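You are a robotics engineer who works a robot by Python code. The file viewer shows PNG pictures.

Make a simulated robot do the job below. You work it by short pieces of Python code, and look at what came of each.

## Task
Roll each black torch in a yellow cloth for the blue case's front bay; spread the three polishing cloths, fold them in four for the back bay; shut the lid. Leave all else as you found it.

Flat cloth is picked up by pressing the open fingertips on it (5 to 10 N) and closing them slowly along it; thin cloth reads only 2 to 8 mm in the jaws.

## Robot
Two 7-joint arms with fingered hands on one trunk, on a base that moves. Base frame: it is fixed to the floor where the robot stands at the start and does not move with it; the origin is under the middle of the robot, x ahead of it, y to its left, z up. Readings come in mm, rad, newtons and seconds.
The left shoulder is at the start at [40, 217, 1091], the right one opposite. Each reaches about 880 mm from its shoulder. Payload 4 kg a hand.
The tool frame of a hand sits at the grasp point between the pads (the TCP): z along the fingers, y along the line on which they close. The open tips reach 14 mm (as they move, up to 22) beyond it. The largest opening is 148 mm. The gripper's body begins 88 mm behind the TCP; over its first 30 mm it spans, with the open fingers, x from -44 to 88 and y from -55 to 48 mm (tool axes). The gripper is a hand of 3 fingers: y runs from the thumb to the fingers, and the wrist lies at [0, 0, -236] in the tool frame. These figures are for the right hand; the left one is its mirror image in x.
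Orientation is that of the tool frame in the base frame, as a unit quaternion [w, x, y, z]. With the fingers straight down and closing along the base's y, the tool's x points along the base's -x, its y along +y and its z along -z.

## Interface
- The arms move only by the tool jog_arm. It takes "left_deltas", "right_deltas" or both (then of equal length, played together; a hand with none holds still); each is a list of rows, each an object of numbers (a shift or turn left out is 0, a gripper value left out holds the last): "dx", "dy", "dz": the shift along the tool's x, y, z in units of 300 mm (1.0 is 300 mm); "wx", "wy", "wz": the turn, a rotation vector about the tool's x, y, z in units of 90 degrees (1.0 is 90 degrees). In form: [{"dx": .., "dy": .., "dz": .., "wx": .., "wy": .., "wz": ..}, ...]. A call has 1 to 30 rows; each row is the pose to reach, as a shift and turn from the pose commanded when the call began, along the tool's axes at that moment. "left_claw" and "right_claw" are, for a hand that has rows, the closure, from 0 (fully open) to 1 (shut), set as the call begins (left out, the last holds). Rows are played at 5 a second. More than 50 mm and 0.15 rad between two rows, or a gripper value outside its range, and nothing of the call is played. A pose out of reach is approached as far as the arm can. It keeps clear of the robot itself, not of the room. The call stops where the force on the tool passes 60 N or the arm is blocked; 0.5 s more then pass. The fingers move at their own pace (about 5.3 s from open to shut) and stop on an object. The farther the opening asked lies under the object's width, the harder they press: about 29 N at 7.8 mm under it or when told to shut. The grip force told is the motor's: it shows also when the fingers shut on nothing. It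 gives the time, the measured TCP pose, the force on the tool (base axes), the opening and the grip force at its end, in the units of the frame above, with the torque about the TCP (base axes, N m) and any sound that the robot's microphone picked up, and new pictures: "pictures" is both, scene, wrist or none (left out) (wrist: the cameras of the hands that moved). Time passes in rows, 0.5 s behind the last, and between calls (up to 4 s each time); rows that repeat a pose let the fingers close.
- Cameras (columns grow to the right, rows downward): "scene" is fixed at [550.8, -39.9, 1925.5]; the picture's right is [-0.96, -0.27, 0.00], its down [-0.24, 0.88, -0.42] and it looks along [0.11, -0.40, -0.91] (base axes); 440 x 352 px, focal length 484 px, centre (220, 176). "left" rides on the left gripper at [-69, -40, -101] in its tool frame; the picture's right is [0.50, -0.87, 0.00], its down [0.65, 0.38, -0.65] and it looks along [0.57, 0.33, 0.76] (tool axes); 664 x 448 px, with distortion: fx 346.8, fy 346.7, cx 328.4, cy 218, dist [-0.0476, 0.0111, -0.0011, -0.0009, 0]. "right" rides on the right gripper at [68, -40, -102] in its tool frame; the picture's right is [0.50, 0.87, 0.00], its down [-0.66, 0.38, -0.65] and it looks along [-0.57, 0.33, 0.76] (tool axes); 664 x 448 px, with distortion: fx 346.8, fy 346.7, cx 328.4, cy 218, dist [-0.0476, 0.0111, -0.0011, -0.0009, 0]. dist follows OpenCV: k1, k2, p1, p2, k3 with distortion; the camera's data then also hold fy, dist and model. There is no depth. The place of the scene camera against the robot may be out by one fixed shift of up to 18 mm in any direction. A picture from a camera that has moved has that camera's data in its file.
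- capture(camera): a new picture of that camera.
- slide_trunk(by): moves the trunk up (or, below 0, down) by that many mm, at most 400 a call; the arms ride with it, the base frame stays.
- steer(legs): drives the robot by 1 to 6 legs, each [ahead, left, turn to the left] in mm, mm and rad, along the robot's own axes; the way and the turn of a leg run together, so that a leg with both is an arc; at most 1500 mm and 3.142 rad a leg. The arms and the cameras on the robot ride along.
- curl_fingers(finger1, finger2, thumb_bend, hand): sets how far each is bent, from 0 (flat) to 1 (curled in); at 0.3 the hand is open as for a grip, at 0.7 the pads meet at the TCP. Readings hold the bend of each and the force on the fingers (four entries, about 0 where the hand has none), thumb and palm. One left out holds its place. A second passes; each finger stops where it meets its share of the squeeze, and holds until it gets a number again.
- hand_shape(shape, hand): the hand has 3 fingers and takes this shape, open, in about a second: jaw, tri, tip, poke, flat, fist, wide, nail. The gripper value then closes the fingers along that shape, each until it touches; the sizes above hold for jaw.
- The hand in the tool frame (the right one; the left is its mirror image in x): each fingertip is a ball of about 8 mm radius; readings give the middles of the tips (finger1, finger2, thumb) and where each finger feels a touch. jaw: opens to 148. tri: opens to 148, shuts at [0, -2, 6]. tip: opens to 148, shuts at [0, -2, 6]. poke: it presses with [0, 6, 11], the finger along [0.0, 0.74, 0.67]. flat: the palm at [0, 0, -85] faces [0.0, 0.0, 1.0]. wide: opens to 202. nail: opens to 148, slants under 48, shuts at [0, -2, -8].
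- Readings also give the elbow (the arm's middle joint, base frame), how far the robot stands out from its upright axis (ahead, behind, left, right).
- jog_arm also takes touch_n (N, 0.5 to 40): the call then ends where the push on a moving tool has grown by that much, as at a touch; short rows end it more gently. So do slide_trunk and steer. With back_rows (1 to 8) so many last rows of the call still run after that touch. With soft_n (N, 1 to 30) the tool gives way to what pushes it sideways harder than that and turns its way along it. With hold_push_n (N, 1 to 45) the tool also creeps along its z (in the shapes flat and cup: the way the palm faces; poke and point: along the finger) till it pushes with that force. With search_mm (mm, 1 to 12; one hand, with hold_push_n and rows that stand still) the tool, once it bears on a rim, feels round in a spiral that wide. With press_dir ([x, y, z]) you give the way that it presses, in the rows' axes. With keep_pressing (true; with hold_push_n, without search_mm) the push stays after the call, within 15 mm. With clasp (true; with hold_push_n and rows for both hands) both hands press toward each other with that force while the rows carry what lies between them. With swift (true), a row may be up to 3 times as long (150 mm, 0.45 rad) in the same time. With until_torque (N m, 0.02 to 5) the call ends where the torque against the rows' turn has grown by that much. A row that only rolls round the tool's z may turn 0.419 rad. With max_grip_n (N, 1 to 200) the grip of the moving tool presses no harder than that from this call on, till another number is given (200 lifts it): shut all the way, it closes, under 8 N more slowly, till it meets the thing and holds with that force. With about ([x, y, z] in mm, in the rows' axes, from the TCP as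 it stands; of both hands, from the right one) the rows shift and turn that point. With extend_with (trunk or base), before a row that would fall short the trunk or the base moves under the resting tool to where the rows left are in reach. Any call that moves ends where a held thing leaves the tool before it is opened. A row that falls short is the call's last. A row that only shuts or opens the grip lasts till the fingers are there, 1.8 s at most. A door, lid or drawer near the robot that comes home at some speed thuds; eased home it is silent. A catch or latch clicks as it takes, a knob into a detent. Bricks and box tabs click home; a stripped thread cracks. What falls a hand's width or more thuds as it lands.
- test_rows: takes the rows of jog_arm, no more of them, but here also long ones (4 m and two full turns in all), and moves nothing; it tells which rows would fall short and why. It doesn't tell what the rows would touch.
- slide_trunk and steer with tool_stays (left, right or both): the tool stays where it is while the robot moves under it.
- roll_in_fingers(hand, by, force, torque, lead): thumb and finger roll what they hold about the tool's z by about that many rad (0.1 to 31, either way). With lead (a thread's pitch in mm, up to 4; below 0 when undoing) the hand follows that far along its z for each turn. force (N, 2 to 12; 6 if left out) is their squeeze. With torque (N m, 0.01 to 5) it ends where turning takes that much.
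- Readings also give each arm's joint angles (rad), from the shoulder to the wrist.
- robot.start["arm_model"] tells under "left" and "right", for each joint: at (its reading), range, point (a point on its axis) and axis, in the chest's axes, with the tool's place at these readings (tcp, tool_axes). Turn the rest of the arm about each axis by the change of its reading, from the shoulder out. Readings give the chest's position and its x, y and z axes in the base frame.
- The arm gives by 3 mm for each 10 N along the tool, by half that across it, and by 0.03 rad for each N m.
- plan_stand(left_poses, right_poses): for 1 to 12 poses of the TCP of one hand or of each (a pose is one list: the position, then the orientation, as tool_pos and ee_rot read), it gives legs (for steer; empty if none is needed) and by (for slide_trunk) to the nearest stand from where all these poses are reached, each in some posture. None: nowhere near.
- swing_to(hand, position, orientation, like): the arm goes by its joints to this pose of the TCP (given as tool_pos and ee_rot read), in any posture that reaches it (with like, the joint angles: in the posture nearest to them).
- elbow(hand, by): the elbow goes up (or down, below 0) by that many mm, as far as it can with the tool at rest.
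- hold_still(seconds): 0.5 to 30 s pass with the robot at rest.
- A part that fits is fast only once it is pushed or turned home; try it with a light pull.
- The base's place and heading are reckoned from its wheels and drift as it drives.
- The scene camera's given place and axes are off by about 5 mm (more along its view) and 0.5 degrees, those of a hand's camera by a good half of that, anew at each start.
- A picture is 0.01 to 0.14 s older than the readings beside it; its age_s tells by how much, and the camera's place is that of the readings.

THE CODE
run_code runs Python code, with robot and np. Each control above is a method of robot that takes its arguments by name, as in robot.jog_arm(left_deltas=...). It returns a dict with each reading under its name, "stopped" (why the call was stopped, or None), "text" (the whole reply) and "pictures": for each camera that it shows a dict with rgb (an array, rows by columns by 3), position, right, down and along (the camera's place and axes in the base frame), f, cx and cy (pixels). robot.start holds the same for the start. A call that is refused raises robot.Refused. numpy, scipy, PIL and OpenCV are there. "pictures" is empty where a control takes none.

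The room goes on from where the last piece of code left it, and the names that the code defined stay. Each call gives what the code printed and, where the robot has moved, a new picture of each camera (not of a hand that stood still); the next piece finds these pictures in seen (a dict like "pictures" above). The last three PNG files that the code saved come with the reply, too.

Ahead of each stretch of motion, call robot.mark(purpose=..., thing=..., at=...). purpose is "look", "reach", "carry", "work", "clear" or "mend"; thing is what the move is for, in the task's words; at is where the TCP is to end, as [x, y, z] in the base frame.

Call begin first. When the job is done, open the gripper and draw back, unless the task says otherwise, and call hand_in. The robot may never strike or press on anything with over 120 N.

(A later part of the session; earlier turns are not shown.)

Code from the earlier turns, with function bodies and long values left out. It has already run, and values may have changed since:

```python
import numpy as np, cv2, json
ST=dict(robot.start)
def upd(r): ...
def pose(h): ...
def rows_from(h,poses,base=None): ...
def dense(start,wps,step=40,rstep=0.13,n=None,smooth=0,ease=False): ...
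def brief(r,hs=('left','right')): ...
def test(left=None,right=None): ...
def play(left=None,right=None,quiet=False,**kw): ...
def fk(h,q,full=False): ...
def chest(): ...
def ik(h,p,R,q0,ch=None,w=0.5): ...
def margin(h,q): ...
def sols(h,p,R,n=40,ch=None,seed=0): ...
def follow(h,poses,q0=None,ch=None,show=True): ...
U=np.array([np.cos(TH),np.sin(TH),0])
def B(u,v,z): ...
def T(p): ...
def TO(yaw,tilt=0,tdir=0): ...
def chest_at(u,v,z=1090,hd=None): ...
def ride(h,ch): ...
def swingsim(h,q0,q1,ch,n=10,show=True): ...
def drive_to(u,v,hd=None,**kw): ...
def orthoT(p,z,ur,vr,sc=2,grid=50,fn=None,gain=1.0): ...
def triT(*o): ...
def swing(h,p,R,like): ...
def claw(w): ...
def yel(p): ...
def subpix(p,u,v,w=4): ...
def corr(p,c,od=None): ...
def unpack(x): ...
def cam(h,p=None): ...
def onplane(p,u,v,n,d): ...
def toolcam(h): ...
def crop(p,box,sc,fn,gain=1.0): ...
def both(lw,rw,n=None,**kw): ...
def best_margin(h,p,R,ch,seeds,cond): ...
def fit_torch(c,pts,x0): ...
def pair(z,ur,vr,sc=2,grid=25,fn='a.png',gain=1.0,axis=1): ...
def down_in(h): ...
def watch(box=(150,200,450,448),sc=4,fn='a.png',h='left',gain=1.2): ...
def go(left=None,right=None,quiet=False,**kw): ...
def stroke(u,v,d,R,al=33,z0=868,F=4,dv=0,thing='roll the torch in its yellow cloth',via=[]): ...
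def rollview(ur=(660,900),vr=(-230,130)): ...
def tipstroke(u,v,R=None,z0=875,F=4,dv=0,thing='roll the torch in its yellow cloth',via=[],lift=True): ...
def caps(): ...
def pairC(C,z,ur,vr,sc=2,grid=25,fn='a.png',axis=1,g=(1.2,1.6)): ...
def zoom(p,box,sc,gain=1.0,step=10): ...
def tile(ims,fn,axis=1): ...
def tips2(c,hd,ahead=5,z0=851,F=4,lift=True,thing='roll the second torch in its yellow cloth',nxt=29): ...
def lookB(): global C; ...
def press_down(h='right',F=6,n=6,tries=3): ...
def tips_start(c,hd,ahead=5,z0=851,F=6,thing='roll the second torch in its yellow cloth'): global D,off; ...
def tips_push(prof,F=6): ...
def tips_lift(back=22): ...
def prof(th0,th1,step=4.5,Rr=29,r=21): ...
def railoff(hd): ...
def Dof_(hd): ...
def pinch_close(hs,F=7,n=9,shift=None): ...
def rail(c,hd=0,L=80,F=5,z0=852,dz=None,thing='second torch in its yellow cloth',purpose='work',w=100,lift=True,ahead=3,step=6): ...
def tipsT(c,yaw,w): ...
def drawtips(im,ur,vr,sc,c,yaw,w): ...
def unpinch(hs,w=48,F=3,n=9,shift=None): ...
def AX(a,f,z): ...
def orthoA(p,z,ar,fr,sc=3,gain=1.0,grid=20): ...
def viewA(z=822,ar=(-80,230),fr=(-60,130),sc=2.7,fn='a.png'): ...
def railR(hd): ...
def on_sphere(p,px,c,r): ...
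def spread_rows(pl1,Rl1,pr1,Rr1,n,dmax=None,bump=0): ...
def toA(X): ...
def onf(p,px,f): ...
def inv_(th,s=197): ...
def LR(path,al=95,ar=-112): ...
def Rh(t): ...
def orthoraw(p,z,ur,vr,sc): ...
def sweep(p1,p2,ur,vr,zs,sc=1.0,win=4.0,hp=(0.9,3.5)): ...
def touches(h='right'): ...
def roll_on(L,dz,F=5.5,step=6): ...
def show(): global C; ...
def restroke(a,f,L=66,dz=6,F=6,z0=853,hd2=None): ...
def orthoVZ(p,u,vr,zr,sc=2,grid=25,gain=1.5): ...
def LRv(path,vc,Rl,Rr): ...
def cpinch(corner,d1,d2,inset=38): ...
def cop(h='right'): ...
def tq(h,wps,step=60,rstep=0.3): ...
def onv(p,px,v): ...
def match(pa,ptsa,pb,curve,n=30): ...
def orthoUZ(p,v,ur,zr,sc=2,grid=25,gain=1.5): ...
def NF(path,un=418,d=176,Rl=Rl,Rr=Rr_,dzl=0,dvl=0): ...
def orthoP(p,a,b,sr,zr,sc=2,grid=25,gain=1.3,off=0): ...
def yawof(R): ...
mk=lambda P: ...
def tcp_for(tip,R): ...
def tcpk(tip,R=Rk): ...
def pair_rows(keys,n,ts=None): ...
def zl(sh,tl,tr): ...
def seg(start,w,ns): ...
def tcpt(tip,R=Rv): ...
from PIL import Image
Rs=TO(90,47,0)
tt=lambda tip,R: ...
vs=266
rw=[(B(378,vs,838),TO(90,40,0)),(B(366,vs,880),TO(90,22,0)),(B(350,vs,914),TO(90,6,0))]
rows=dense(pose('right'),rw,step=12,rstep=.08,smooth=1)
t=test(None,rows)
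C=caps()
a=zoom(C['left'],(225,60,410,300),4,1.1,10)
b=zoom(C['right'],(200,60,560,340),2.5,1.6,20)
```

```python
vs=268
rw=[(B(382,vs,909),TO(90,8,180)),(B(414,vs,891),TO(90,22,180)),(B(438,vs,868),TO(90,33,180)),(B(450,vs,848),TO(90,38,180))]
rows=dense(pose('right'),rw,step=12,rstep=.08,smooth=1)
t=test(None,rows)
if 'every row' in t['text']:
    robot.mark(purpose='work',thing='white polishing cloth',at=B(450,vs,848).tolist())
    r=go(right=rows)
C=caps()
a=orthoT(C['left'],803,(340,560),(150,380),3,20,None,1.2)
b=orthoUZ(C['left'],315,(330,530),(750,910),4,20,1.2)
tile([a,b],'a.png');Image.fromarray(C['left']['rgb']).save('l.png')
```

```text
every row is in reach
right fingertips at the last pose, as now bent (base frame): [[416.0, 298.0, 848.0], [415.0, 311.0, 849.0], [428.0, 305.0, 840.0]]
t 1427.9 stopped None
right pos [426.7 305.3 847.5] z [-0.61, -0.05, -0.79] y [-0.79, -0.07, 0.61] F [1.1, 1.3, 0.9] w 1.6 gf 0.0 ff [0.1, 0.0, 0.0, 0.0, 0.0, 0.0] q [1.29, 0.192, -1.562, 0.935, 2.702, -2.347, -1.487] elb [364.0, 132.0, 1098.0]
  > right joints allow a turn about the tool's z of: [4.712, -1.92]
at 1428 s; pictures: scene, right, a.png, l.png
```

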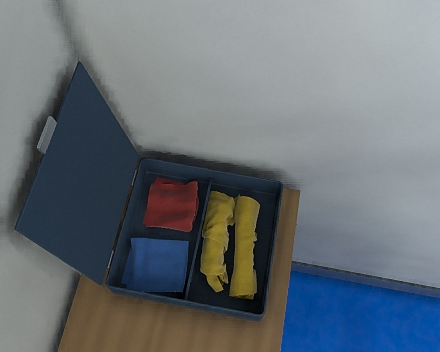

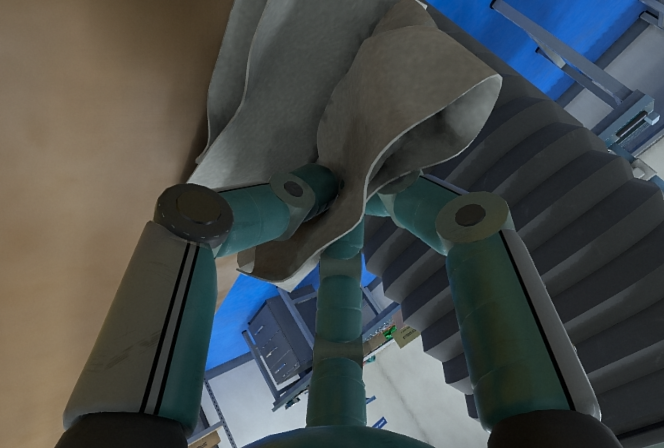

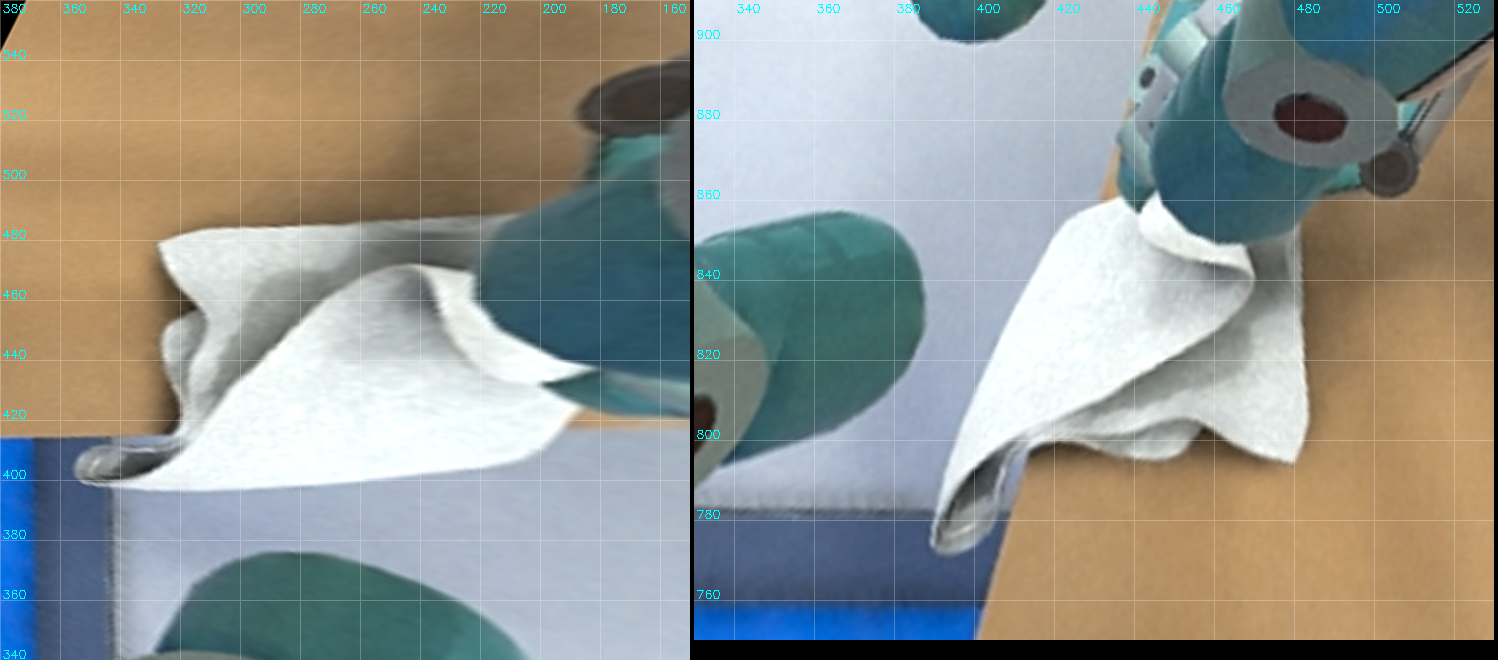

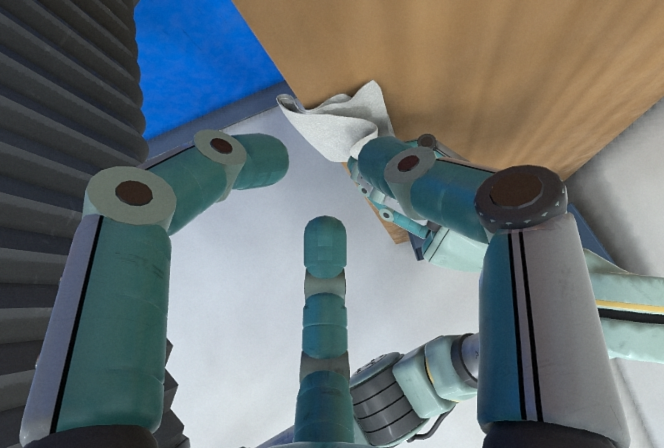

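```python
a=zoom(C['left'],(265,65,445,215),5,1.1,10)
b=zoom(C['right'],(160,0,520,320),2.5,2.0,20)
tile([a,b],'a.png')
```

```text
at 1428 s; pictures: a.png
```

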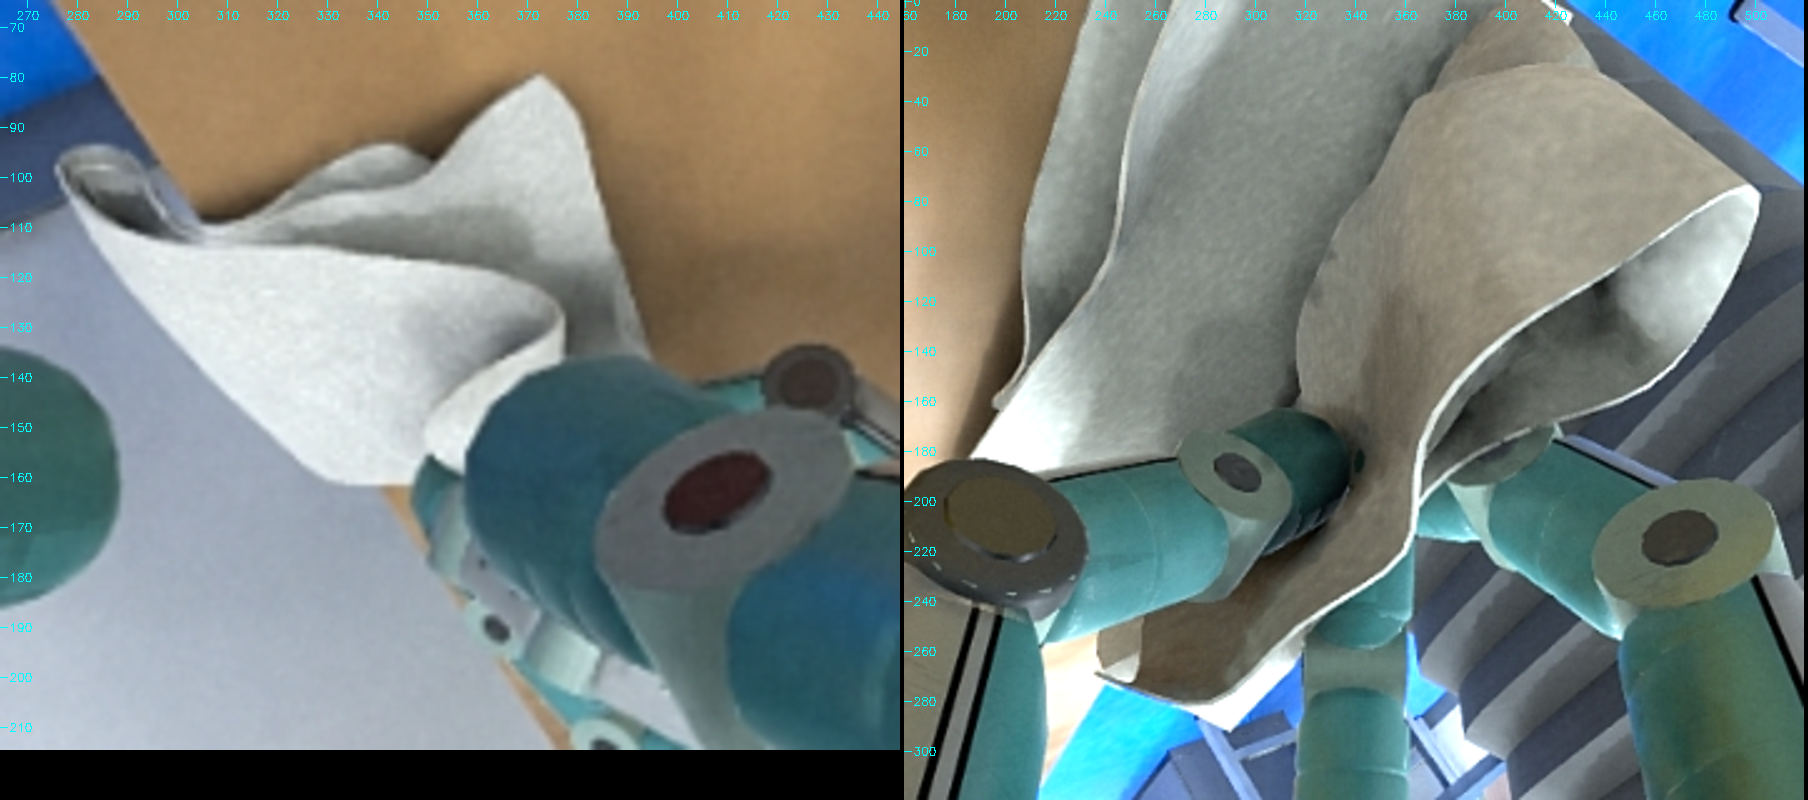

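```python
R38=TO(90,38,180)
rows=dense(pose('right'),[(B(458,vs,836),R38),(B(463,vs,823),R38)],step=8)
t=test(None,rows+[(B(478,vs,816),R38)])
if 'every row' in t['text']:
    robot.mark(purpose='work',thing='white polishing cloth',at=B(475,vs,819).tolist())
    r=go(right=rows);f0=np.array(ST['right_ft_force'])
    r=play(right=[pose('right')]*4,hold_push_n=3.5,press_dir=down_in('right'))
    print(T(pose('right')[0]),np.array(ST['right_ft_force'])-f0)
C=caps()
a=zoom(C['left'],(265,65,445,215),5,1.1,10)
b=zoom(C['right'],(160,0,520,320),2.5,2.0,20)
tile([a,b],'a.png')
```

```text
every row is in reach
right fingertips at the last pose, as now bent (base frame): [[443.0, 300.0, 817.0], [442.0, 313.0, 817.0], [455.0, 307.0, 809.0]]
t 1429.2 stopped None
right pos [438.3 306.1 822.1] z [-0.61, -0.05, -0.79] y [-0.79, -0.07, 0.62] F [1.3, 1.5, 0.9] w 1.6 gf 0.1 ff [0.0, 0.0, 0.0, 0.0, 0.1, 0.1] q [1.248, 0.12, -1.538, 0.752, 2.639, -2.368, -1.588] elb [359.0, 158.0, 1083.0]
  > right joints allow a turn about the tool's z of: [4.712, -1.745]
t 1430.3 stopped None
right pos [438.3 306.3 820.9] z [-0.61, -0.05, -0.79] y [-0.79, -0.07, 0.61] F [1.4, 1.1, 0.8] w 1.6 gf 0.0 ff [0.0, 0.0, 0.0, 0.0, 0.0, 0.0] q [1.246, 0.119, -1.536, 0.749, 2.634, -2.365, -1.593] elb [359.0, 159.0, 1082.0]
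  > right joints allow a turn about the tool's z of: [4.712, -1.745]
[462.7 268.  820.9] [ 0.1 -0.4 -0.1]
at 1430 s; pictures: scene, right, a.png
```

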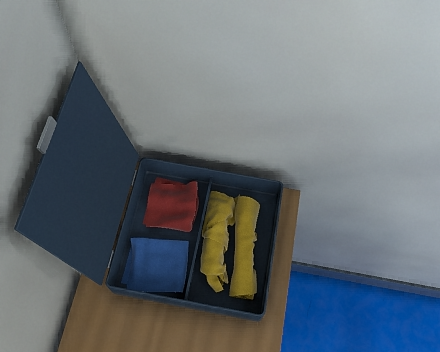

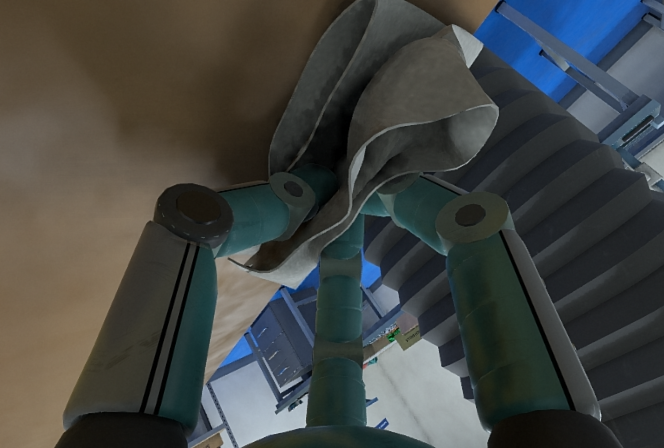

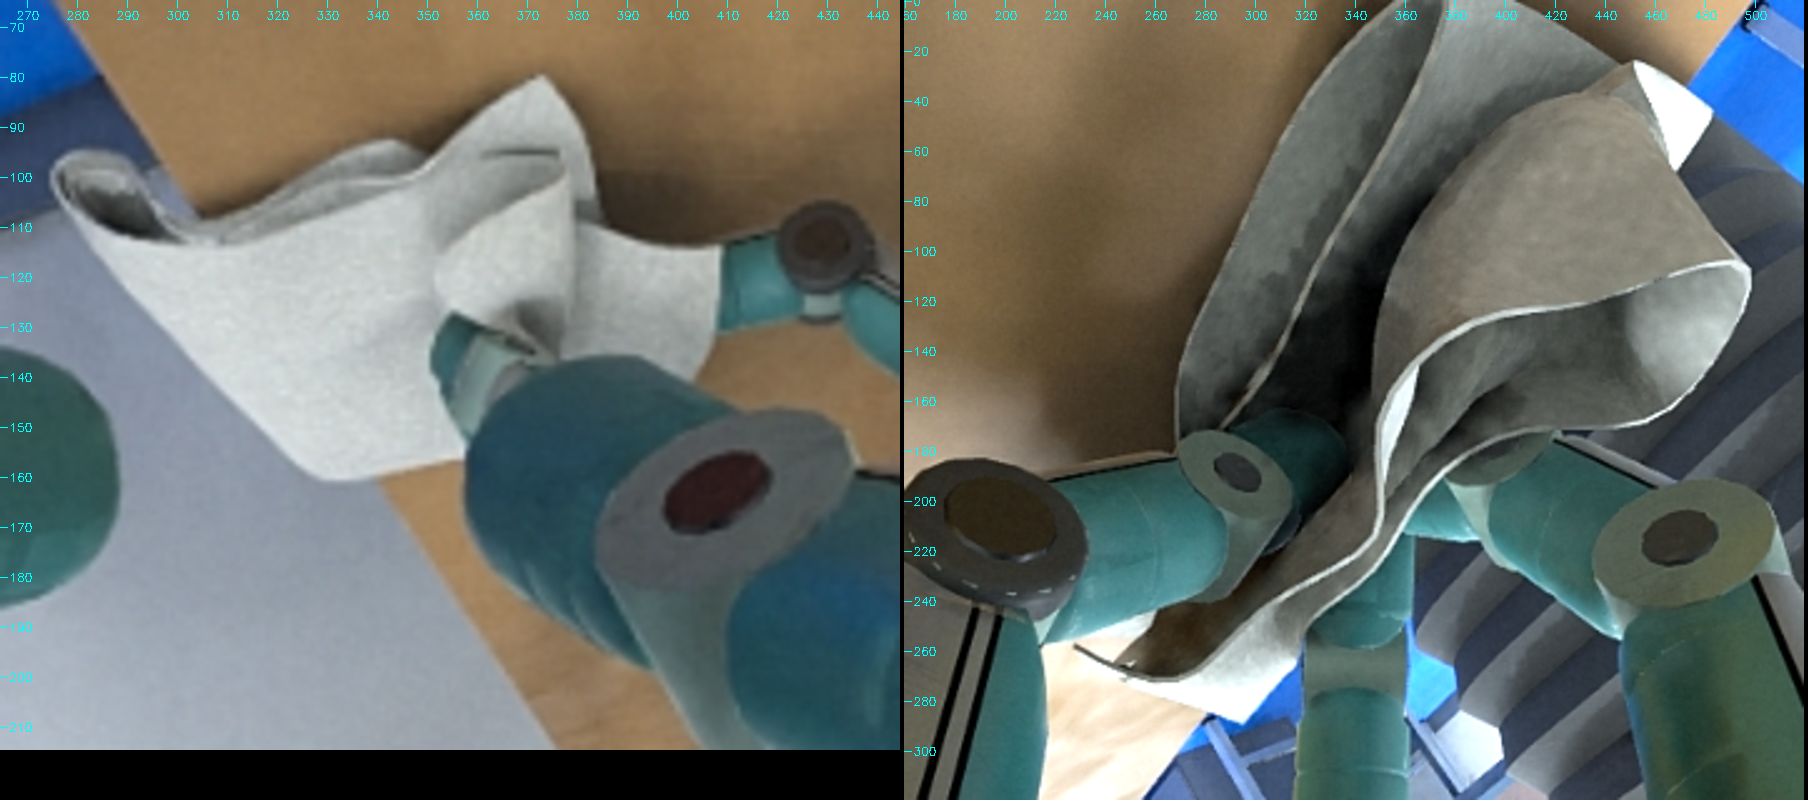

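```python
r=play(right=[(B(463,vs,816),R38)]*4,hold_push_n=4,press_dir=down_in('right'))
print(T(pose('right')[0]),np.array(ST['right_ft_force'])-f0)
p,R=pose('right')
r=play(right=dense((p,R),[(p+U*14,R)],step=3.5),hold_push_n=4,press_dir=down_in('right'))
print(T(pose('right')[0]),np.array(ST['right_ft_force'])-f0)
C=caps()
a=orthoT(C['left'],803,(340,560),(150,380),3,20,None,1.2)
b=orthoUZ(C['left'],322,(330,530),(750,910),4,20,1.2)
tile([a,b],'a.png')
```

```text
t 1431.4 stopped None
right pos [438.8 306.3 816.1] z [-0.61, -0.05, -0.79] y [-0.79, -0.07, 0.61] F [1.7, 0.7, 1.5] w 1.6 gf 0.0 ff [0.0, 0.0, 0.0, 0.0, 0.0, 0.1] q [1.237, 0.108, -1.531, 0.724, 2.618, -2.363, -1.611] elb [358.0, 162.0, 1080.0]
  > right joints allow a turn about the tool's z of: [4.887, -1.745]
[463.2 267.9 816.1] [ 0.4 -0.8  0.6]
t 1432.8 stopped None
right pos [453.8 308.1 814.8] z [-0.61, -0.05, -0.79] y [-0.79, -0.07, 0.62] F [0.4, 0.4, 3.8] w 1.3 gf 0.0 ff [0.0, 0.0, 0.1, 0.0, 0.1, 0.0] q [1.243, 0.016, -1.515, 0.497, 2.606, -2.419, -1.709] elb [355.0, 196.0, 1082.0]
  > right joints allow a turn about the tool's z of: [4.887, -1.571]
[478.3 268.5 814.8] [-0.9 -1.1  2.9]
at 1433 s; pictures: scene, right, a.png
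```

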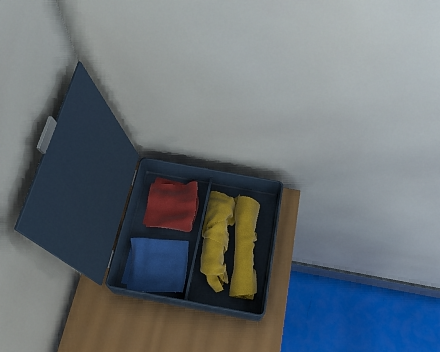

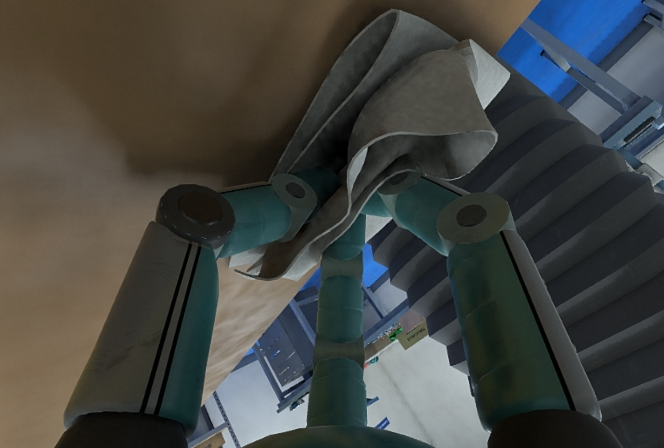

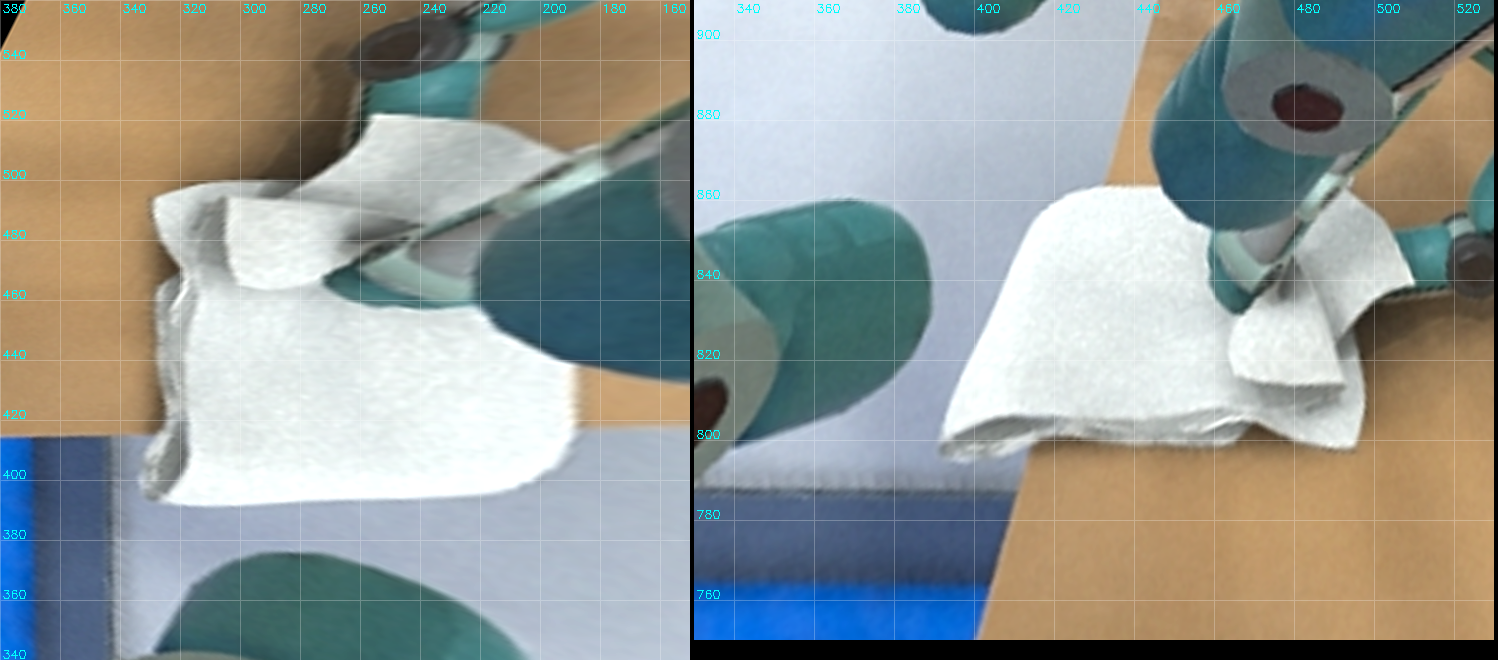

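```python
robot.mark(purpose='clear',thing='white polishing cloth',at=B(530,vs,850).tolist())
r=go(right=dense(pose('right'),[(B(477,vs,821),TO(90,36,180))],n=2))
r=upd(robot.curl_fingers(finger1=.56,finger2=.56,thumb_bend=.68,hand='right'))
C=caps()
p,R=pose('right');print([T(p+R.apply(t)) for t in ST['right_fingertips']])
a=zoom(C['left'],(265,65,445,215),5,1.1,10)
b=zoom(C['right'],(160,0,520,320),2.5,2.0,20)
tile([a,b],'a.png')
```

```text
t 1434.2 stopped None
right pos [450.5 306.  820.8] z [-0.59, -0.05, -0.81] y [-0.8, -0.07, 0.59] F [2.0, 0.6, 0.9] w 1.6 gf 0.0 ff [0.1, 0.1, 0.1, 0.1, 0.0, 0.0] q [1.25, 0.099, -1.513, 0.691, 2.59, -2.361, -1.639] elb [359.0, 166.0, 1084.0]
  > right joints allow a turn about the tool's z of: [4.887, -1.745]
[array([457.3, 237.1, 825.7]), array([457.9, 296.2, 825.8]), array([480.5, 266.6, 809.7])]
at 1435 s; pictures: scene, right, a.png
```

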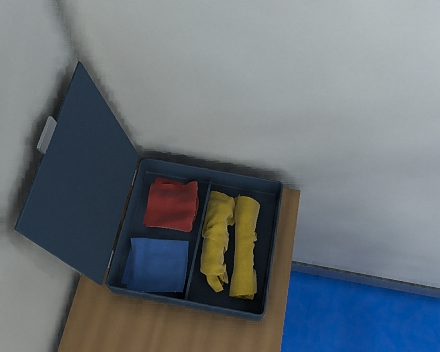

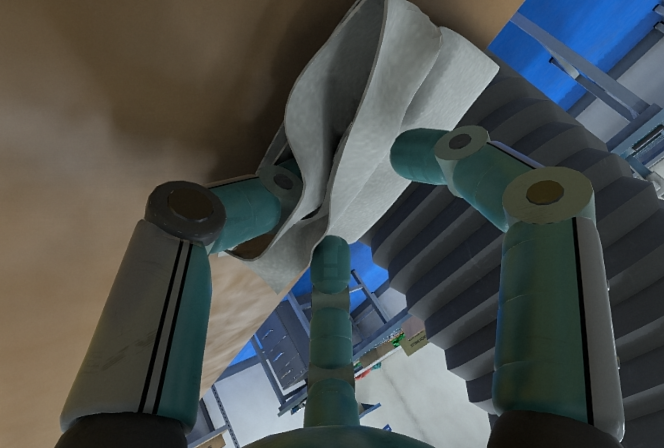

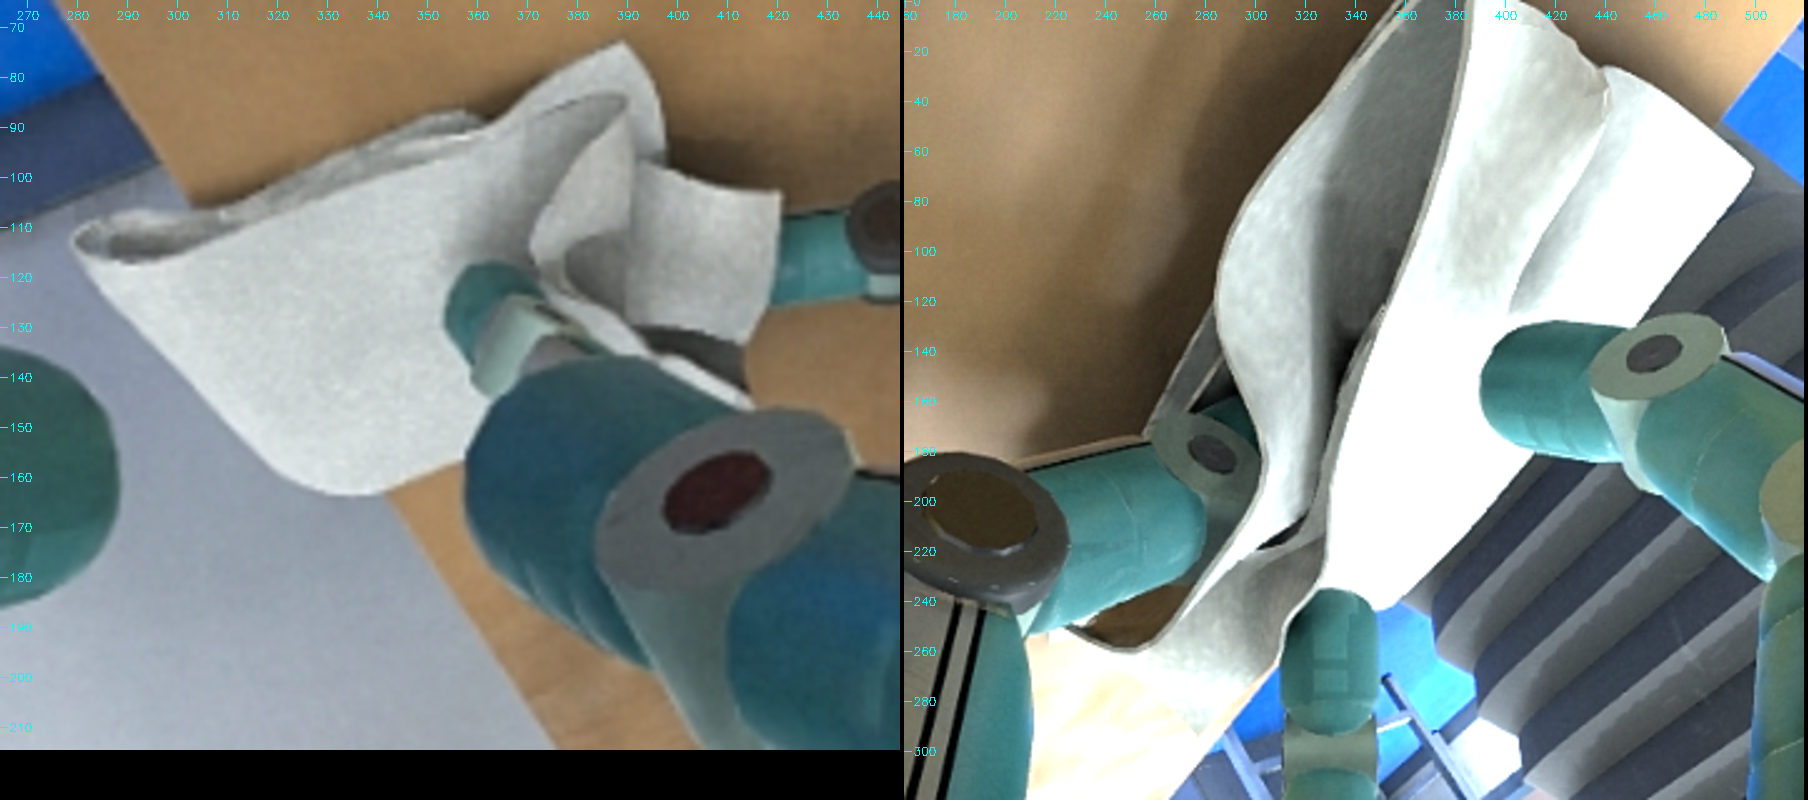

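```python
rw=[(B(495,vs,824),TO(90,31,180)),(B(525,vs+2,825),TO(90,22,180)),(B(556,vs+4,828),TO(90,14,180)),(B(560,vs+4,865),TO(90,8,180))]
rows=dense(pose('right'),rw,step=10,rstep=.06)
t=test(None,rows)
if 'every row' in t['text']:
    r=go(right=rows)
C=caps()
pairC(C,808,(360,580),(150,380),3,20,'a.png',g=(1.2,1.5))
Image.fromarray(zoom(C['left'],(265,55,445,215),5,1.1,10)).save('b.png')
```

```text
every row is in reach
right fingertips at the last pose, as now bent (base frame): [[520.0, 289.0, 862.0], [515.0, 346.0, 862.0], [545.0, 320.0, 858.0]]
t 1438.8 stopped None
right pos [535.1 318.9 865.6] z [-0.14, -0.02, -0.99] y [-0.99, -0.09, 0.14] F [0.1, 0.0, 0.1] w 25.7 gf 0.0 ff [0.0, 0.0, 0.1, 0.0, 0.0, 0.1] q [1.339, 0.223, -1.429, 1.061, 2.087, -2.0, -1.658] elb [369.0, 121.0, 1119.0]
  > right joints allow a turn about the tool's z of: [5.236, -1.396]
at 1439 s; pictures: scene, right, a.png, b.png
```

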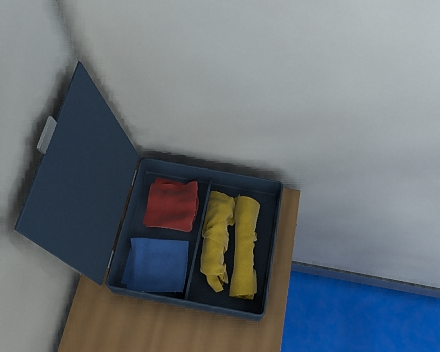

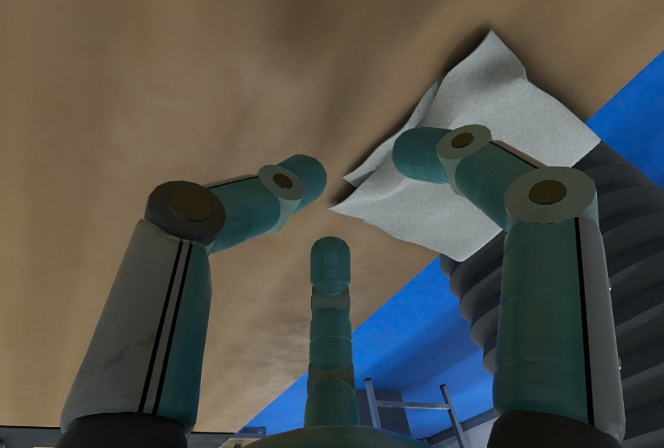

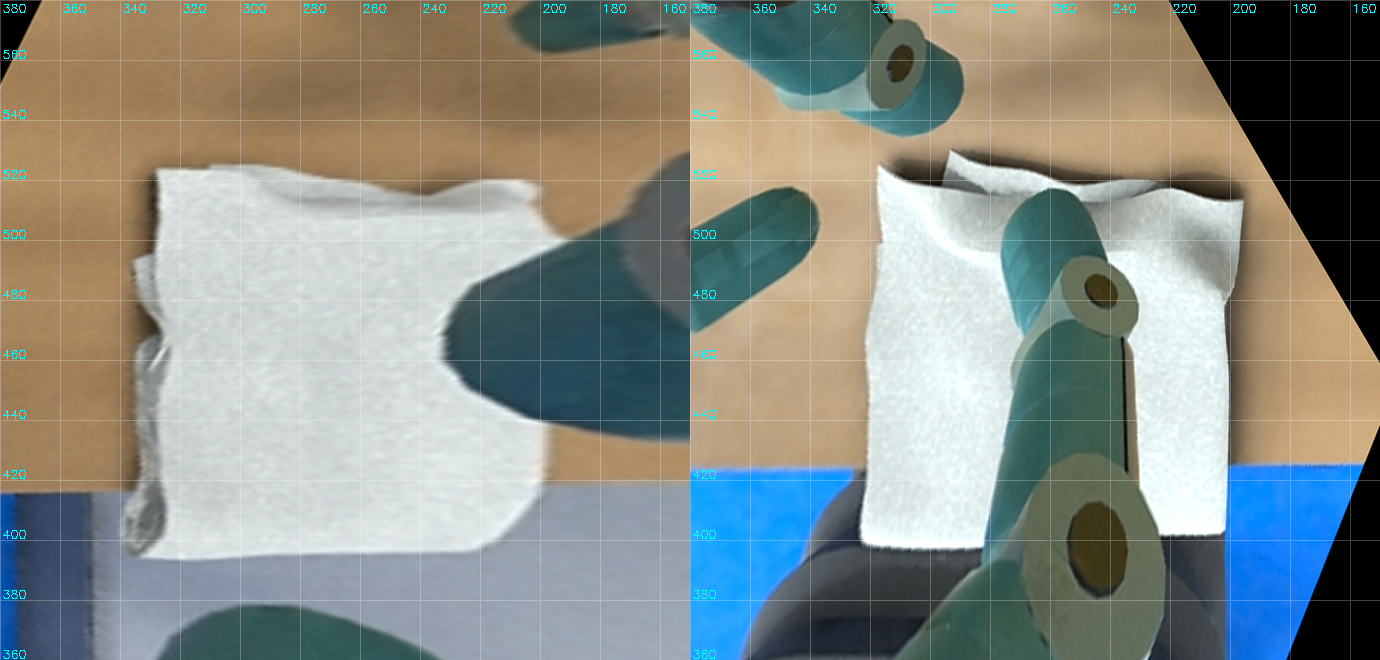

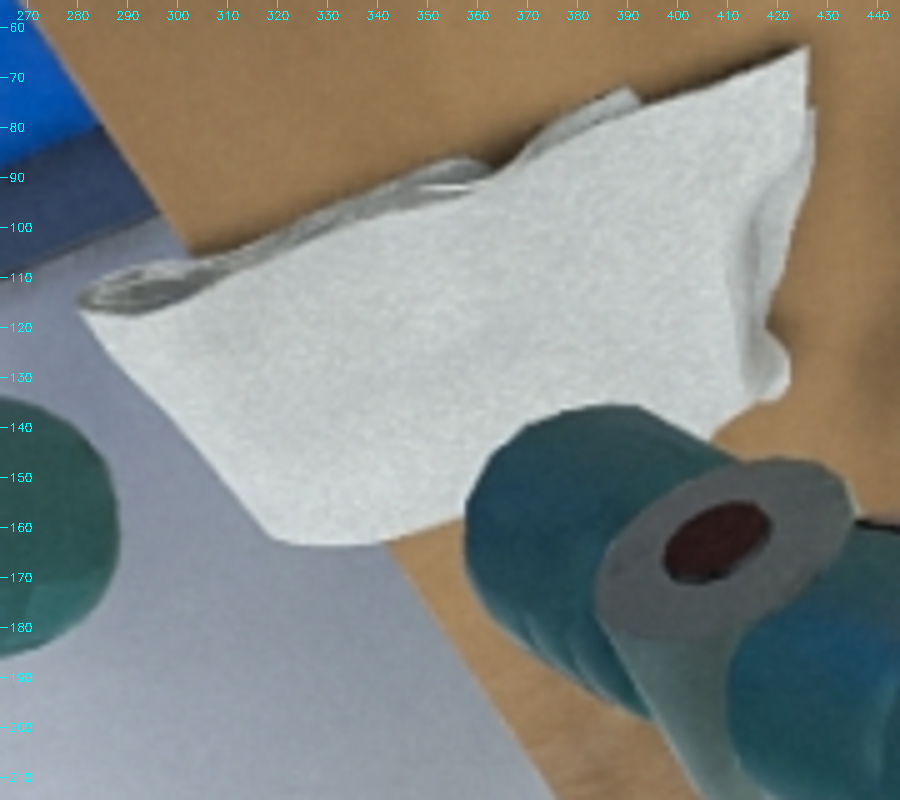

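```python
vs=264
robot.mark(purpose='reach',thing='white polishing cloth',at=B(402,vs,812).tolist())
r=upd(robot.curl_fingers(finger1=.68,finger2=.68,thumb_bend=.14,hand='right'))
rw=[(B(470,vs,872),TO(90,6,0)),(B(385,vs,858),TO(90,22,0)),(B(356,vs,815),TO(90,38,0)),(B(366,vs,782),Rs),(B(396,vs,776),Rs)]
rows=dense(pose('right'),rw,step=28,rstep=.1,smooth=1)
rows+=dense(rows[-1],[(B(402,vs,786),Rs),(B(402,vs,812),Rs)],step=9)
t=test(None,rows);print(len(rows))
if 'every row' in t['text']:
    r=go(right=rows)
C=caps()
a=zoom(C['left'],(240,55,445,215),4,1.1,10)
b=zoom(C['right'],(130,0,520,340),2.2,1.5,20)
tile([a,b],'a.png')
```

```text
every row is in reach
right fingertips at the last pose, as now bent (base frame): [[379.0, 287.0, 803.0], [378.0, 307.0, 803.0], [441.0, 302.0, 878.0]]
17
t 1444.2 stopped None
right pos [378.3 296.6 811.9] z [0.73, 0.07, -0.68] y [-0.68, -0.06, -0.73] F [-0.3, -0.7, -1.4] w 96.2 gf 0.0 ff [0.0, 0.0, 0.1, 0.0, 0.1, 0.0] q [1.091, 0.454, -2.0, 2.309, 0.86, -2.239, -0.37] elb [319.0, 32.0, 1030.0]
  > right joints allow a turn about the tool's z of: [4.189, -3.142]
at 1444 s; pictures: scene, right, a.png
```

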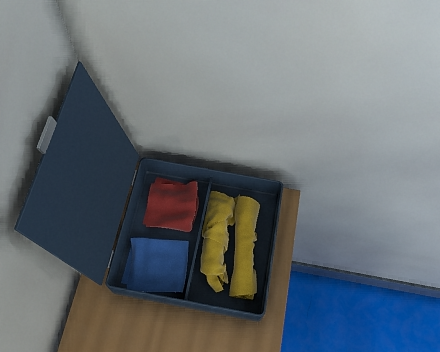

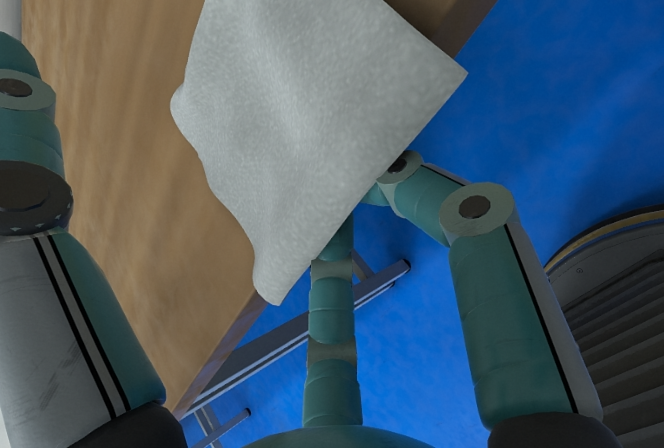

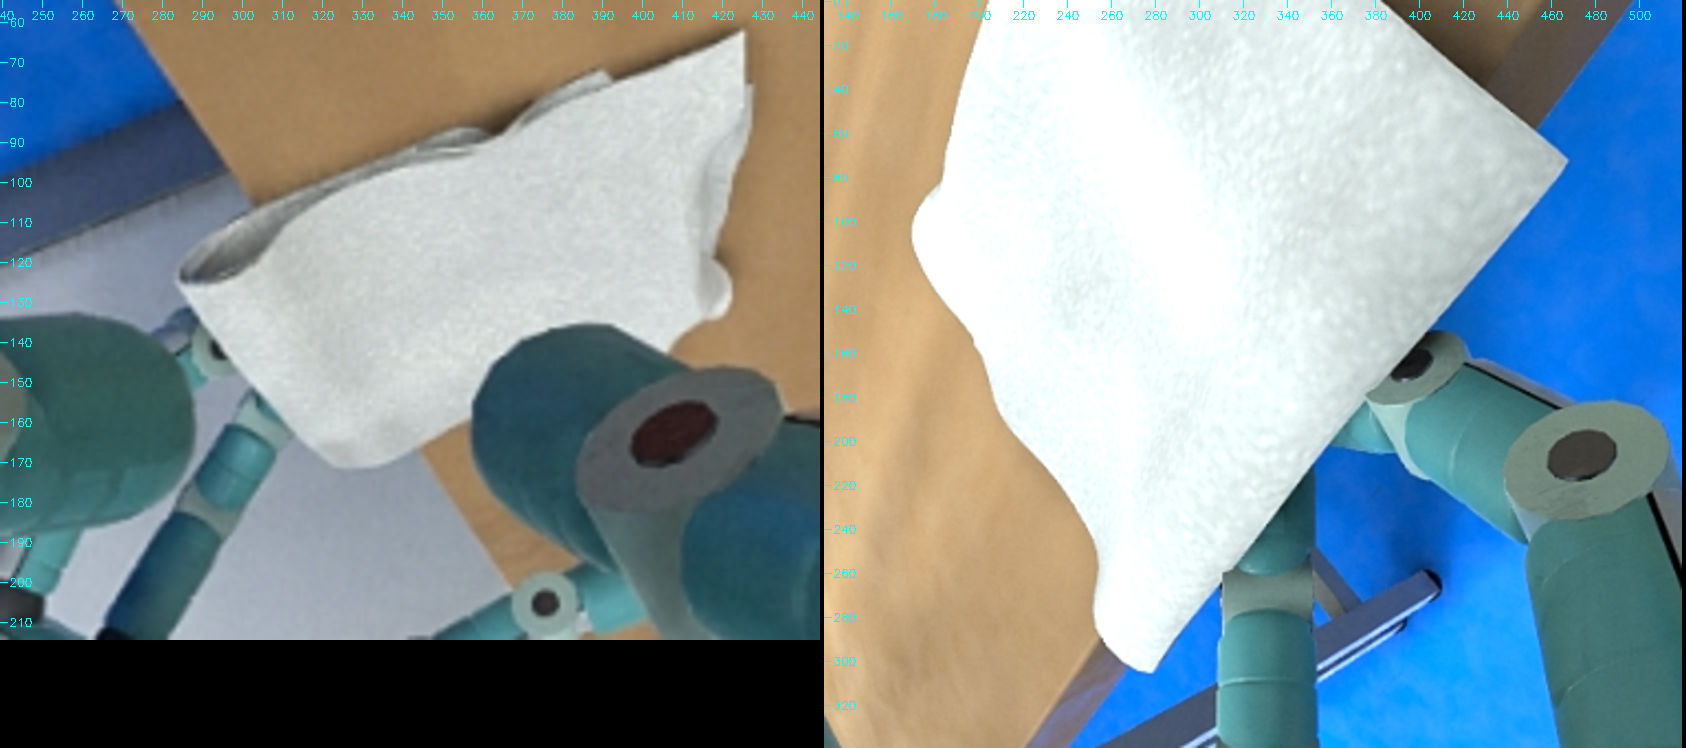

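```python
r=go(right=dense(pose('right'),[(B(403,vs,818),Rs),(B(409,vs,821),Rs)],n=3))
r=upd(robot.curl_fingers(finger1=.73,finger2=.73,thumb_bend=.80,hand='right'))
print(ST['right_fingertips'],ST['right_finger forces'],ST['right_bend'])
C=caps()
a=zoom(C['left'],(240,55,445,215),4,1.1,10)
b=zoom(C['right'],(130,0,560,340),2.2,1.5,20)
tile([a,b],'a.png')
```

```text
t 1445.4 stopped None
right pos [384.9 298.1 821. ] z [0.72, 0.07, -0.69] y [-0.68, -0.06, -0.73] F [-0.6, -0.5, -1.4] w 96.2 gf 0.1 ff [0.0, 0.0, 0.0, 0.1, 0.0, 0.1] q [1.117, 0.457, -1.977, 2.316, 0.899, -2.231, -0.387] elb [323.0, 32.0, 1039.0]
  > right joints allow a turn about the tool's z of: [4.189, -3.142]
[[6.4, 6.0, 4.5], [-6.4, 6.0, 4.6], [0.3, -9.7, 3.8]] [0.0, 0.1, 0.0, 0.0, 0.1, 0.0] [0.7, 0.7, 0.67]
at 1447 s; pictures: scene, right, a.png
```

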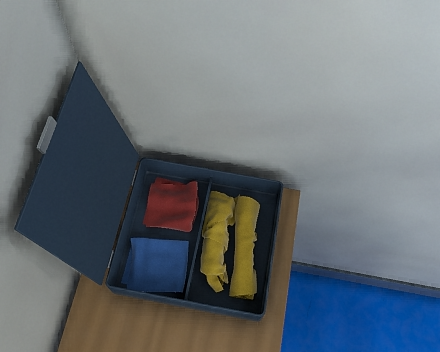

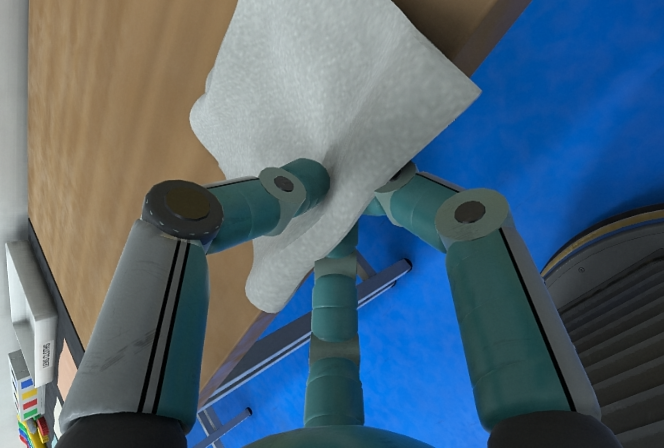

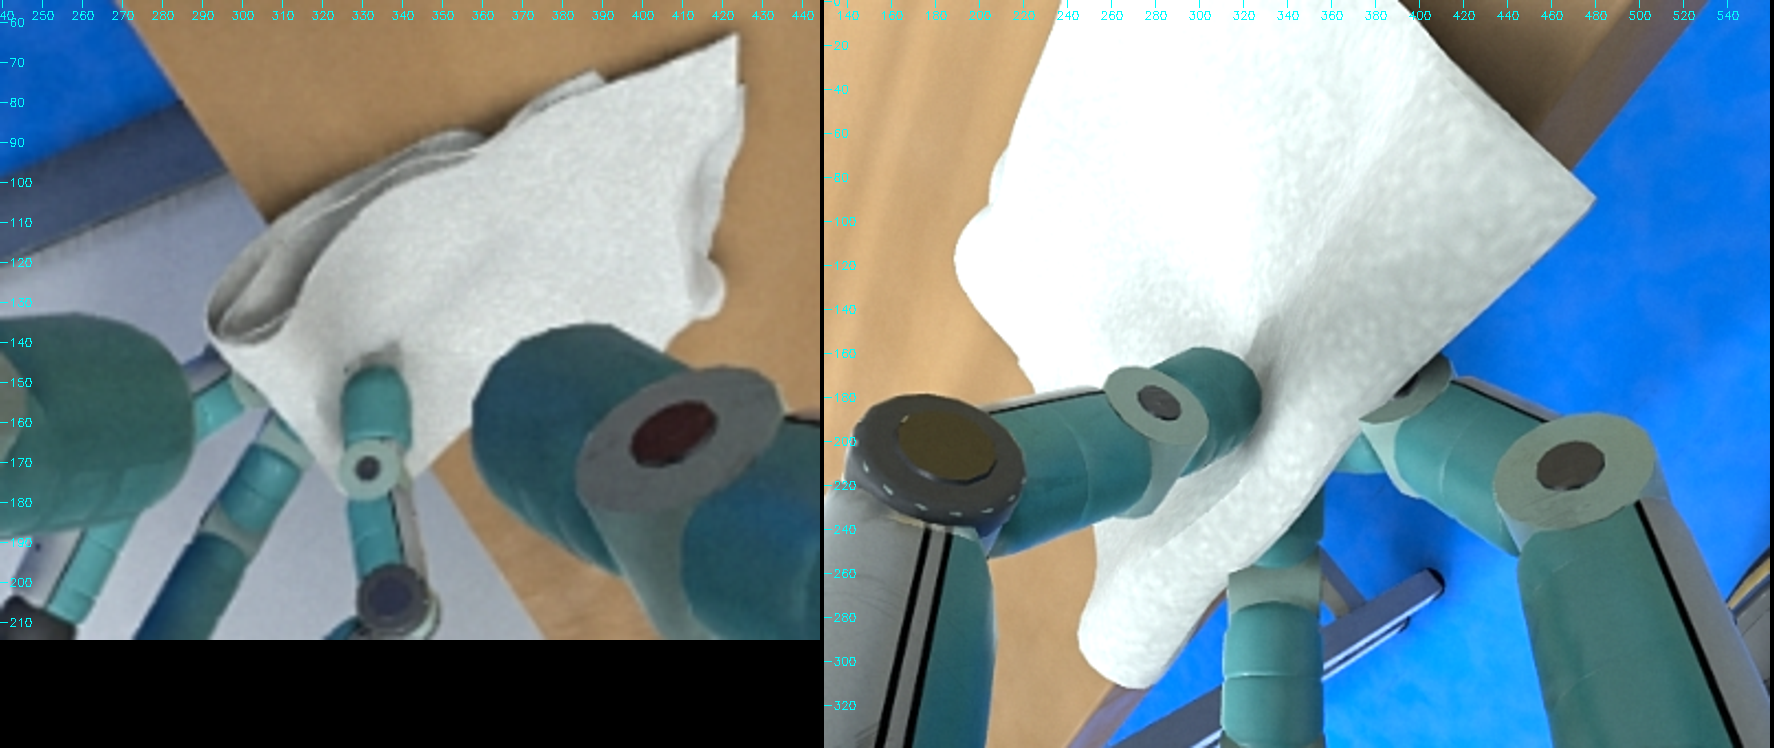

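```python
rw=[(B(415,vs,860),TO(90,40,0)),(B(440,vs,905),TO(90,30,0)),(B(480,vs-6,950),TO(90,22,0)),(B(510,vs-25,1005),TO(90,18,0))]
rows=dense(pose('right'),rw,step=16,rstep=.08,smooth=1)
t=test(None,rows);print(len(rows))
if 'every row' in t['text']:
    robot.mark(purpose='carry',thing='white polishing cloth',at=B(510,vs-25,1005).tolist())
    r=go(right=rows)
C=caps()
Image.fromarray(C['left']['rgb']).save('l.png')
```

```text
every row is in reach
right fingertips at the last pose, as now bent (base frame): [[482.0, 275.0, 998.0], [482.0, 287.0, 998.0], [496.0, 282.0, 1004.0]]
14
t 1450.1 stopped None
right pos [ 486.8  281.1 1005.6] z [0.31, 0.03, -0.95] y [-0.95, -0.08, -0.31] F [0.0, -0.2, -1.4] w 2.1 gf 0.0 ff [0.0, 0.1, 0.1, 0.0, 0.0, 0.0] q [1.641, 0.562, -1.552, 1.939, 1.93, -1.869, -1.166] elb [349.0, 1.0, 1222.1]
  > right joints allow a turn about the tool's z of: [4.363, -1.92]
at 1450 s; pictures: scene, right, l.png
```

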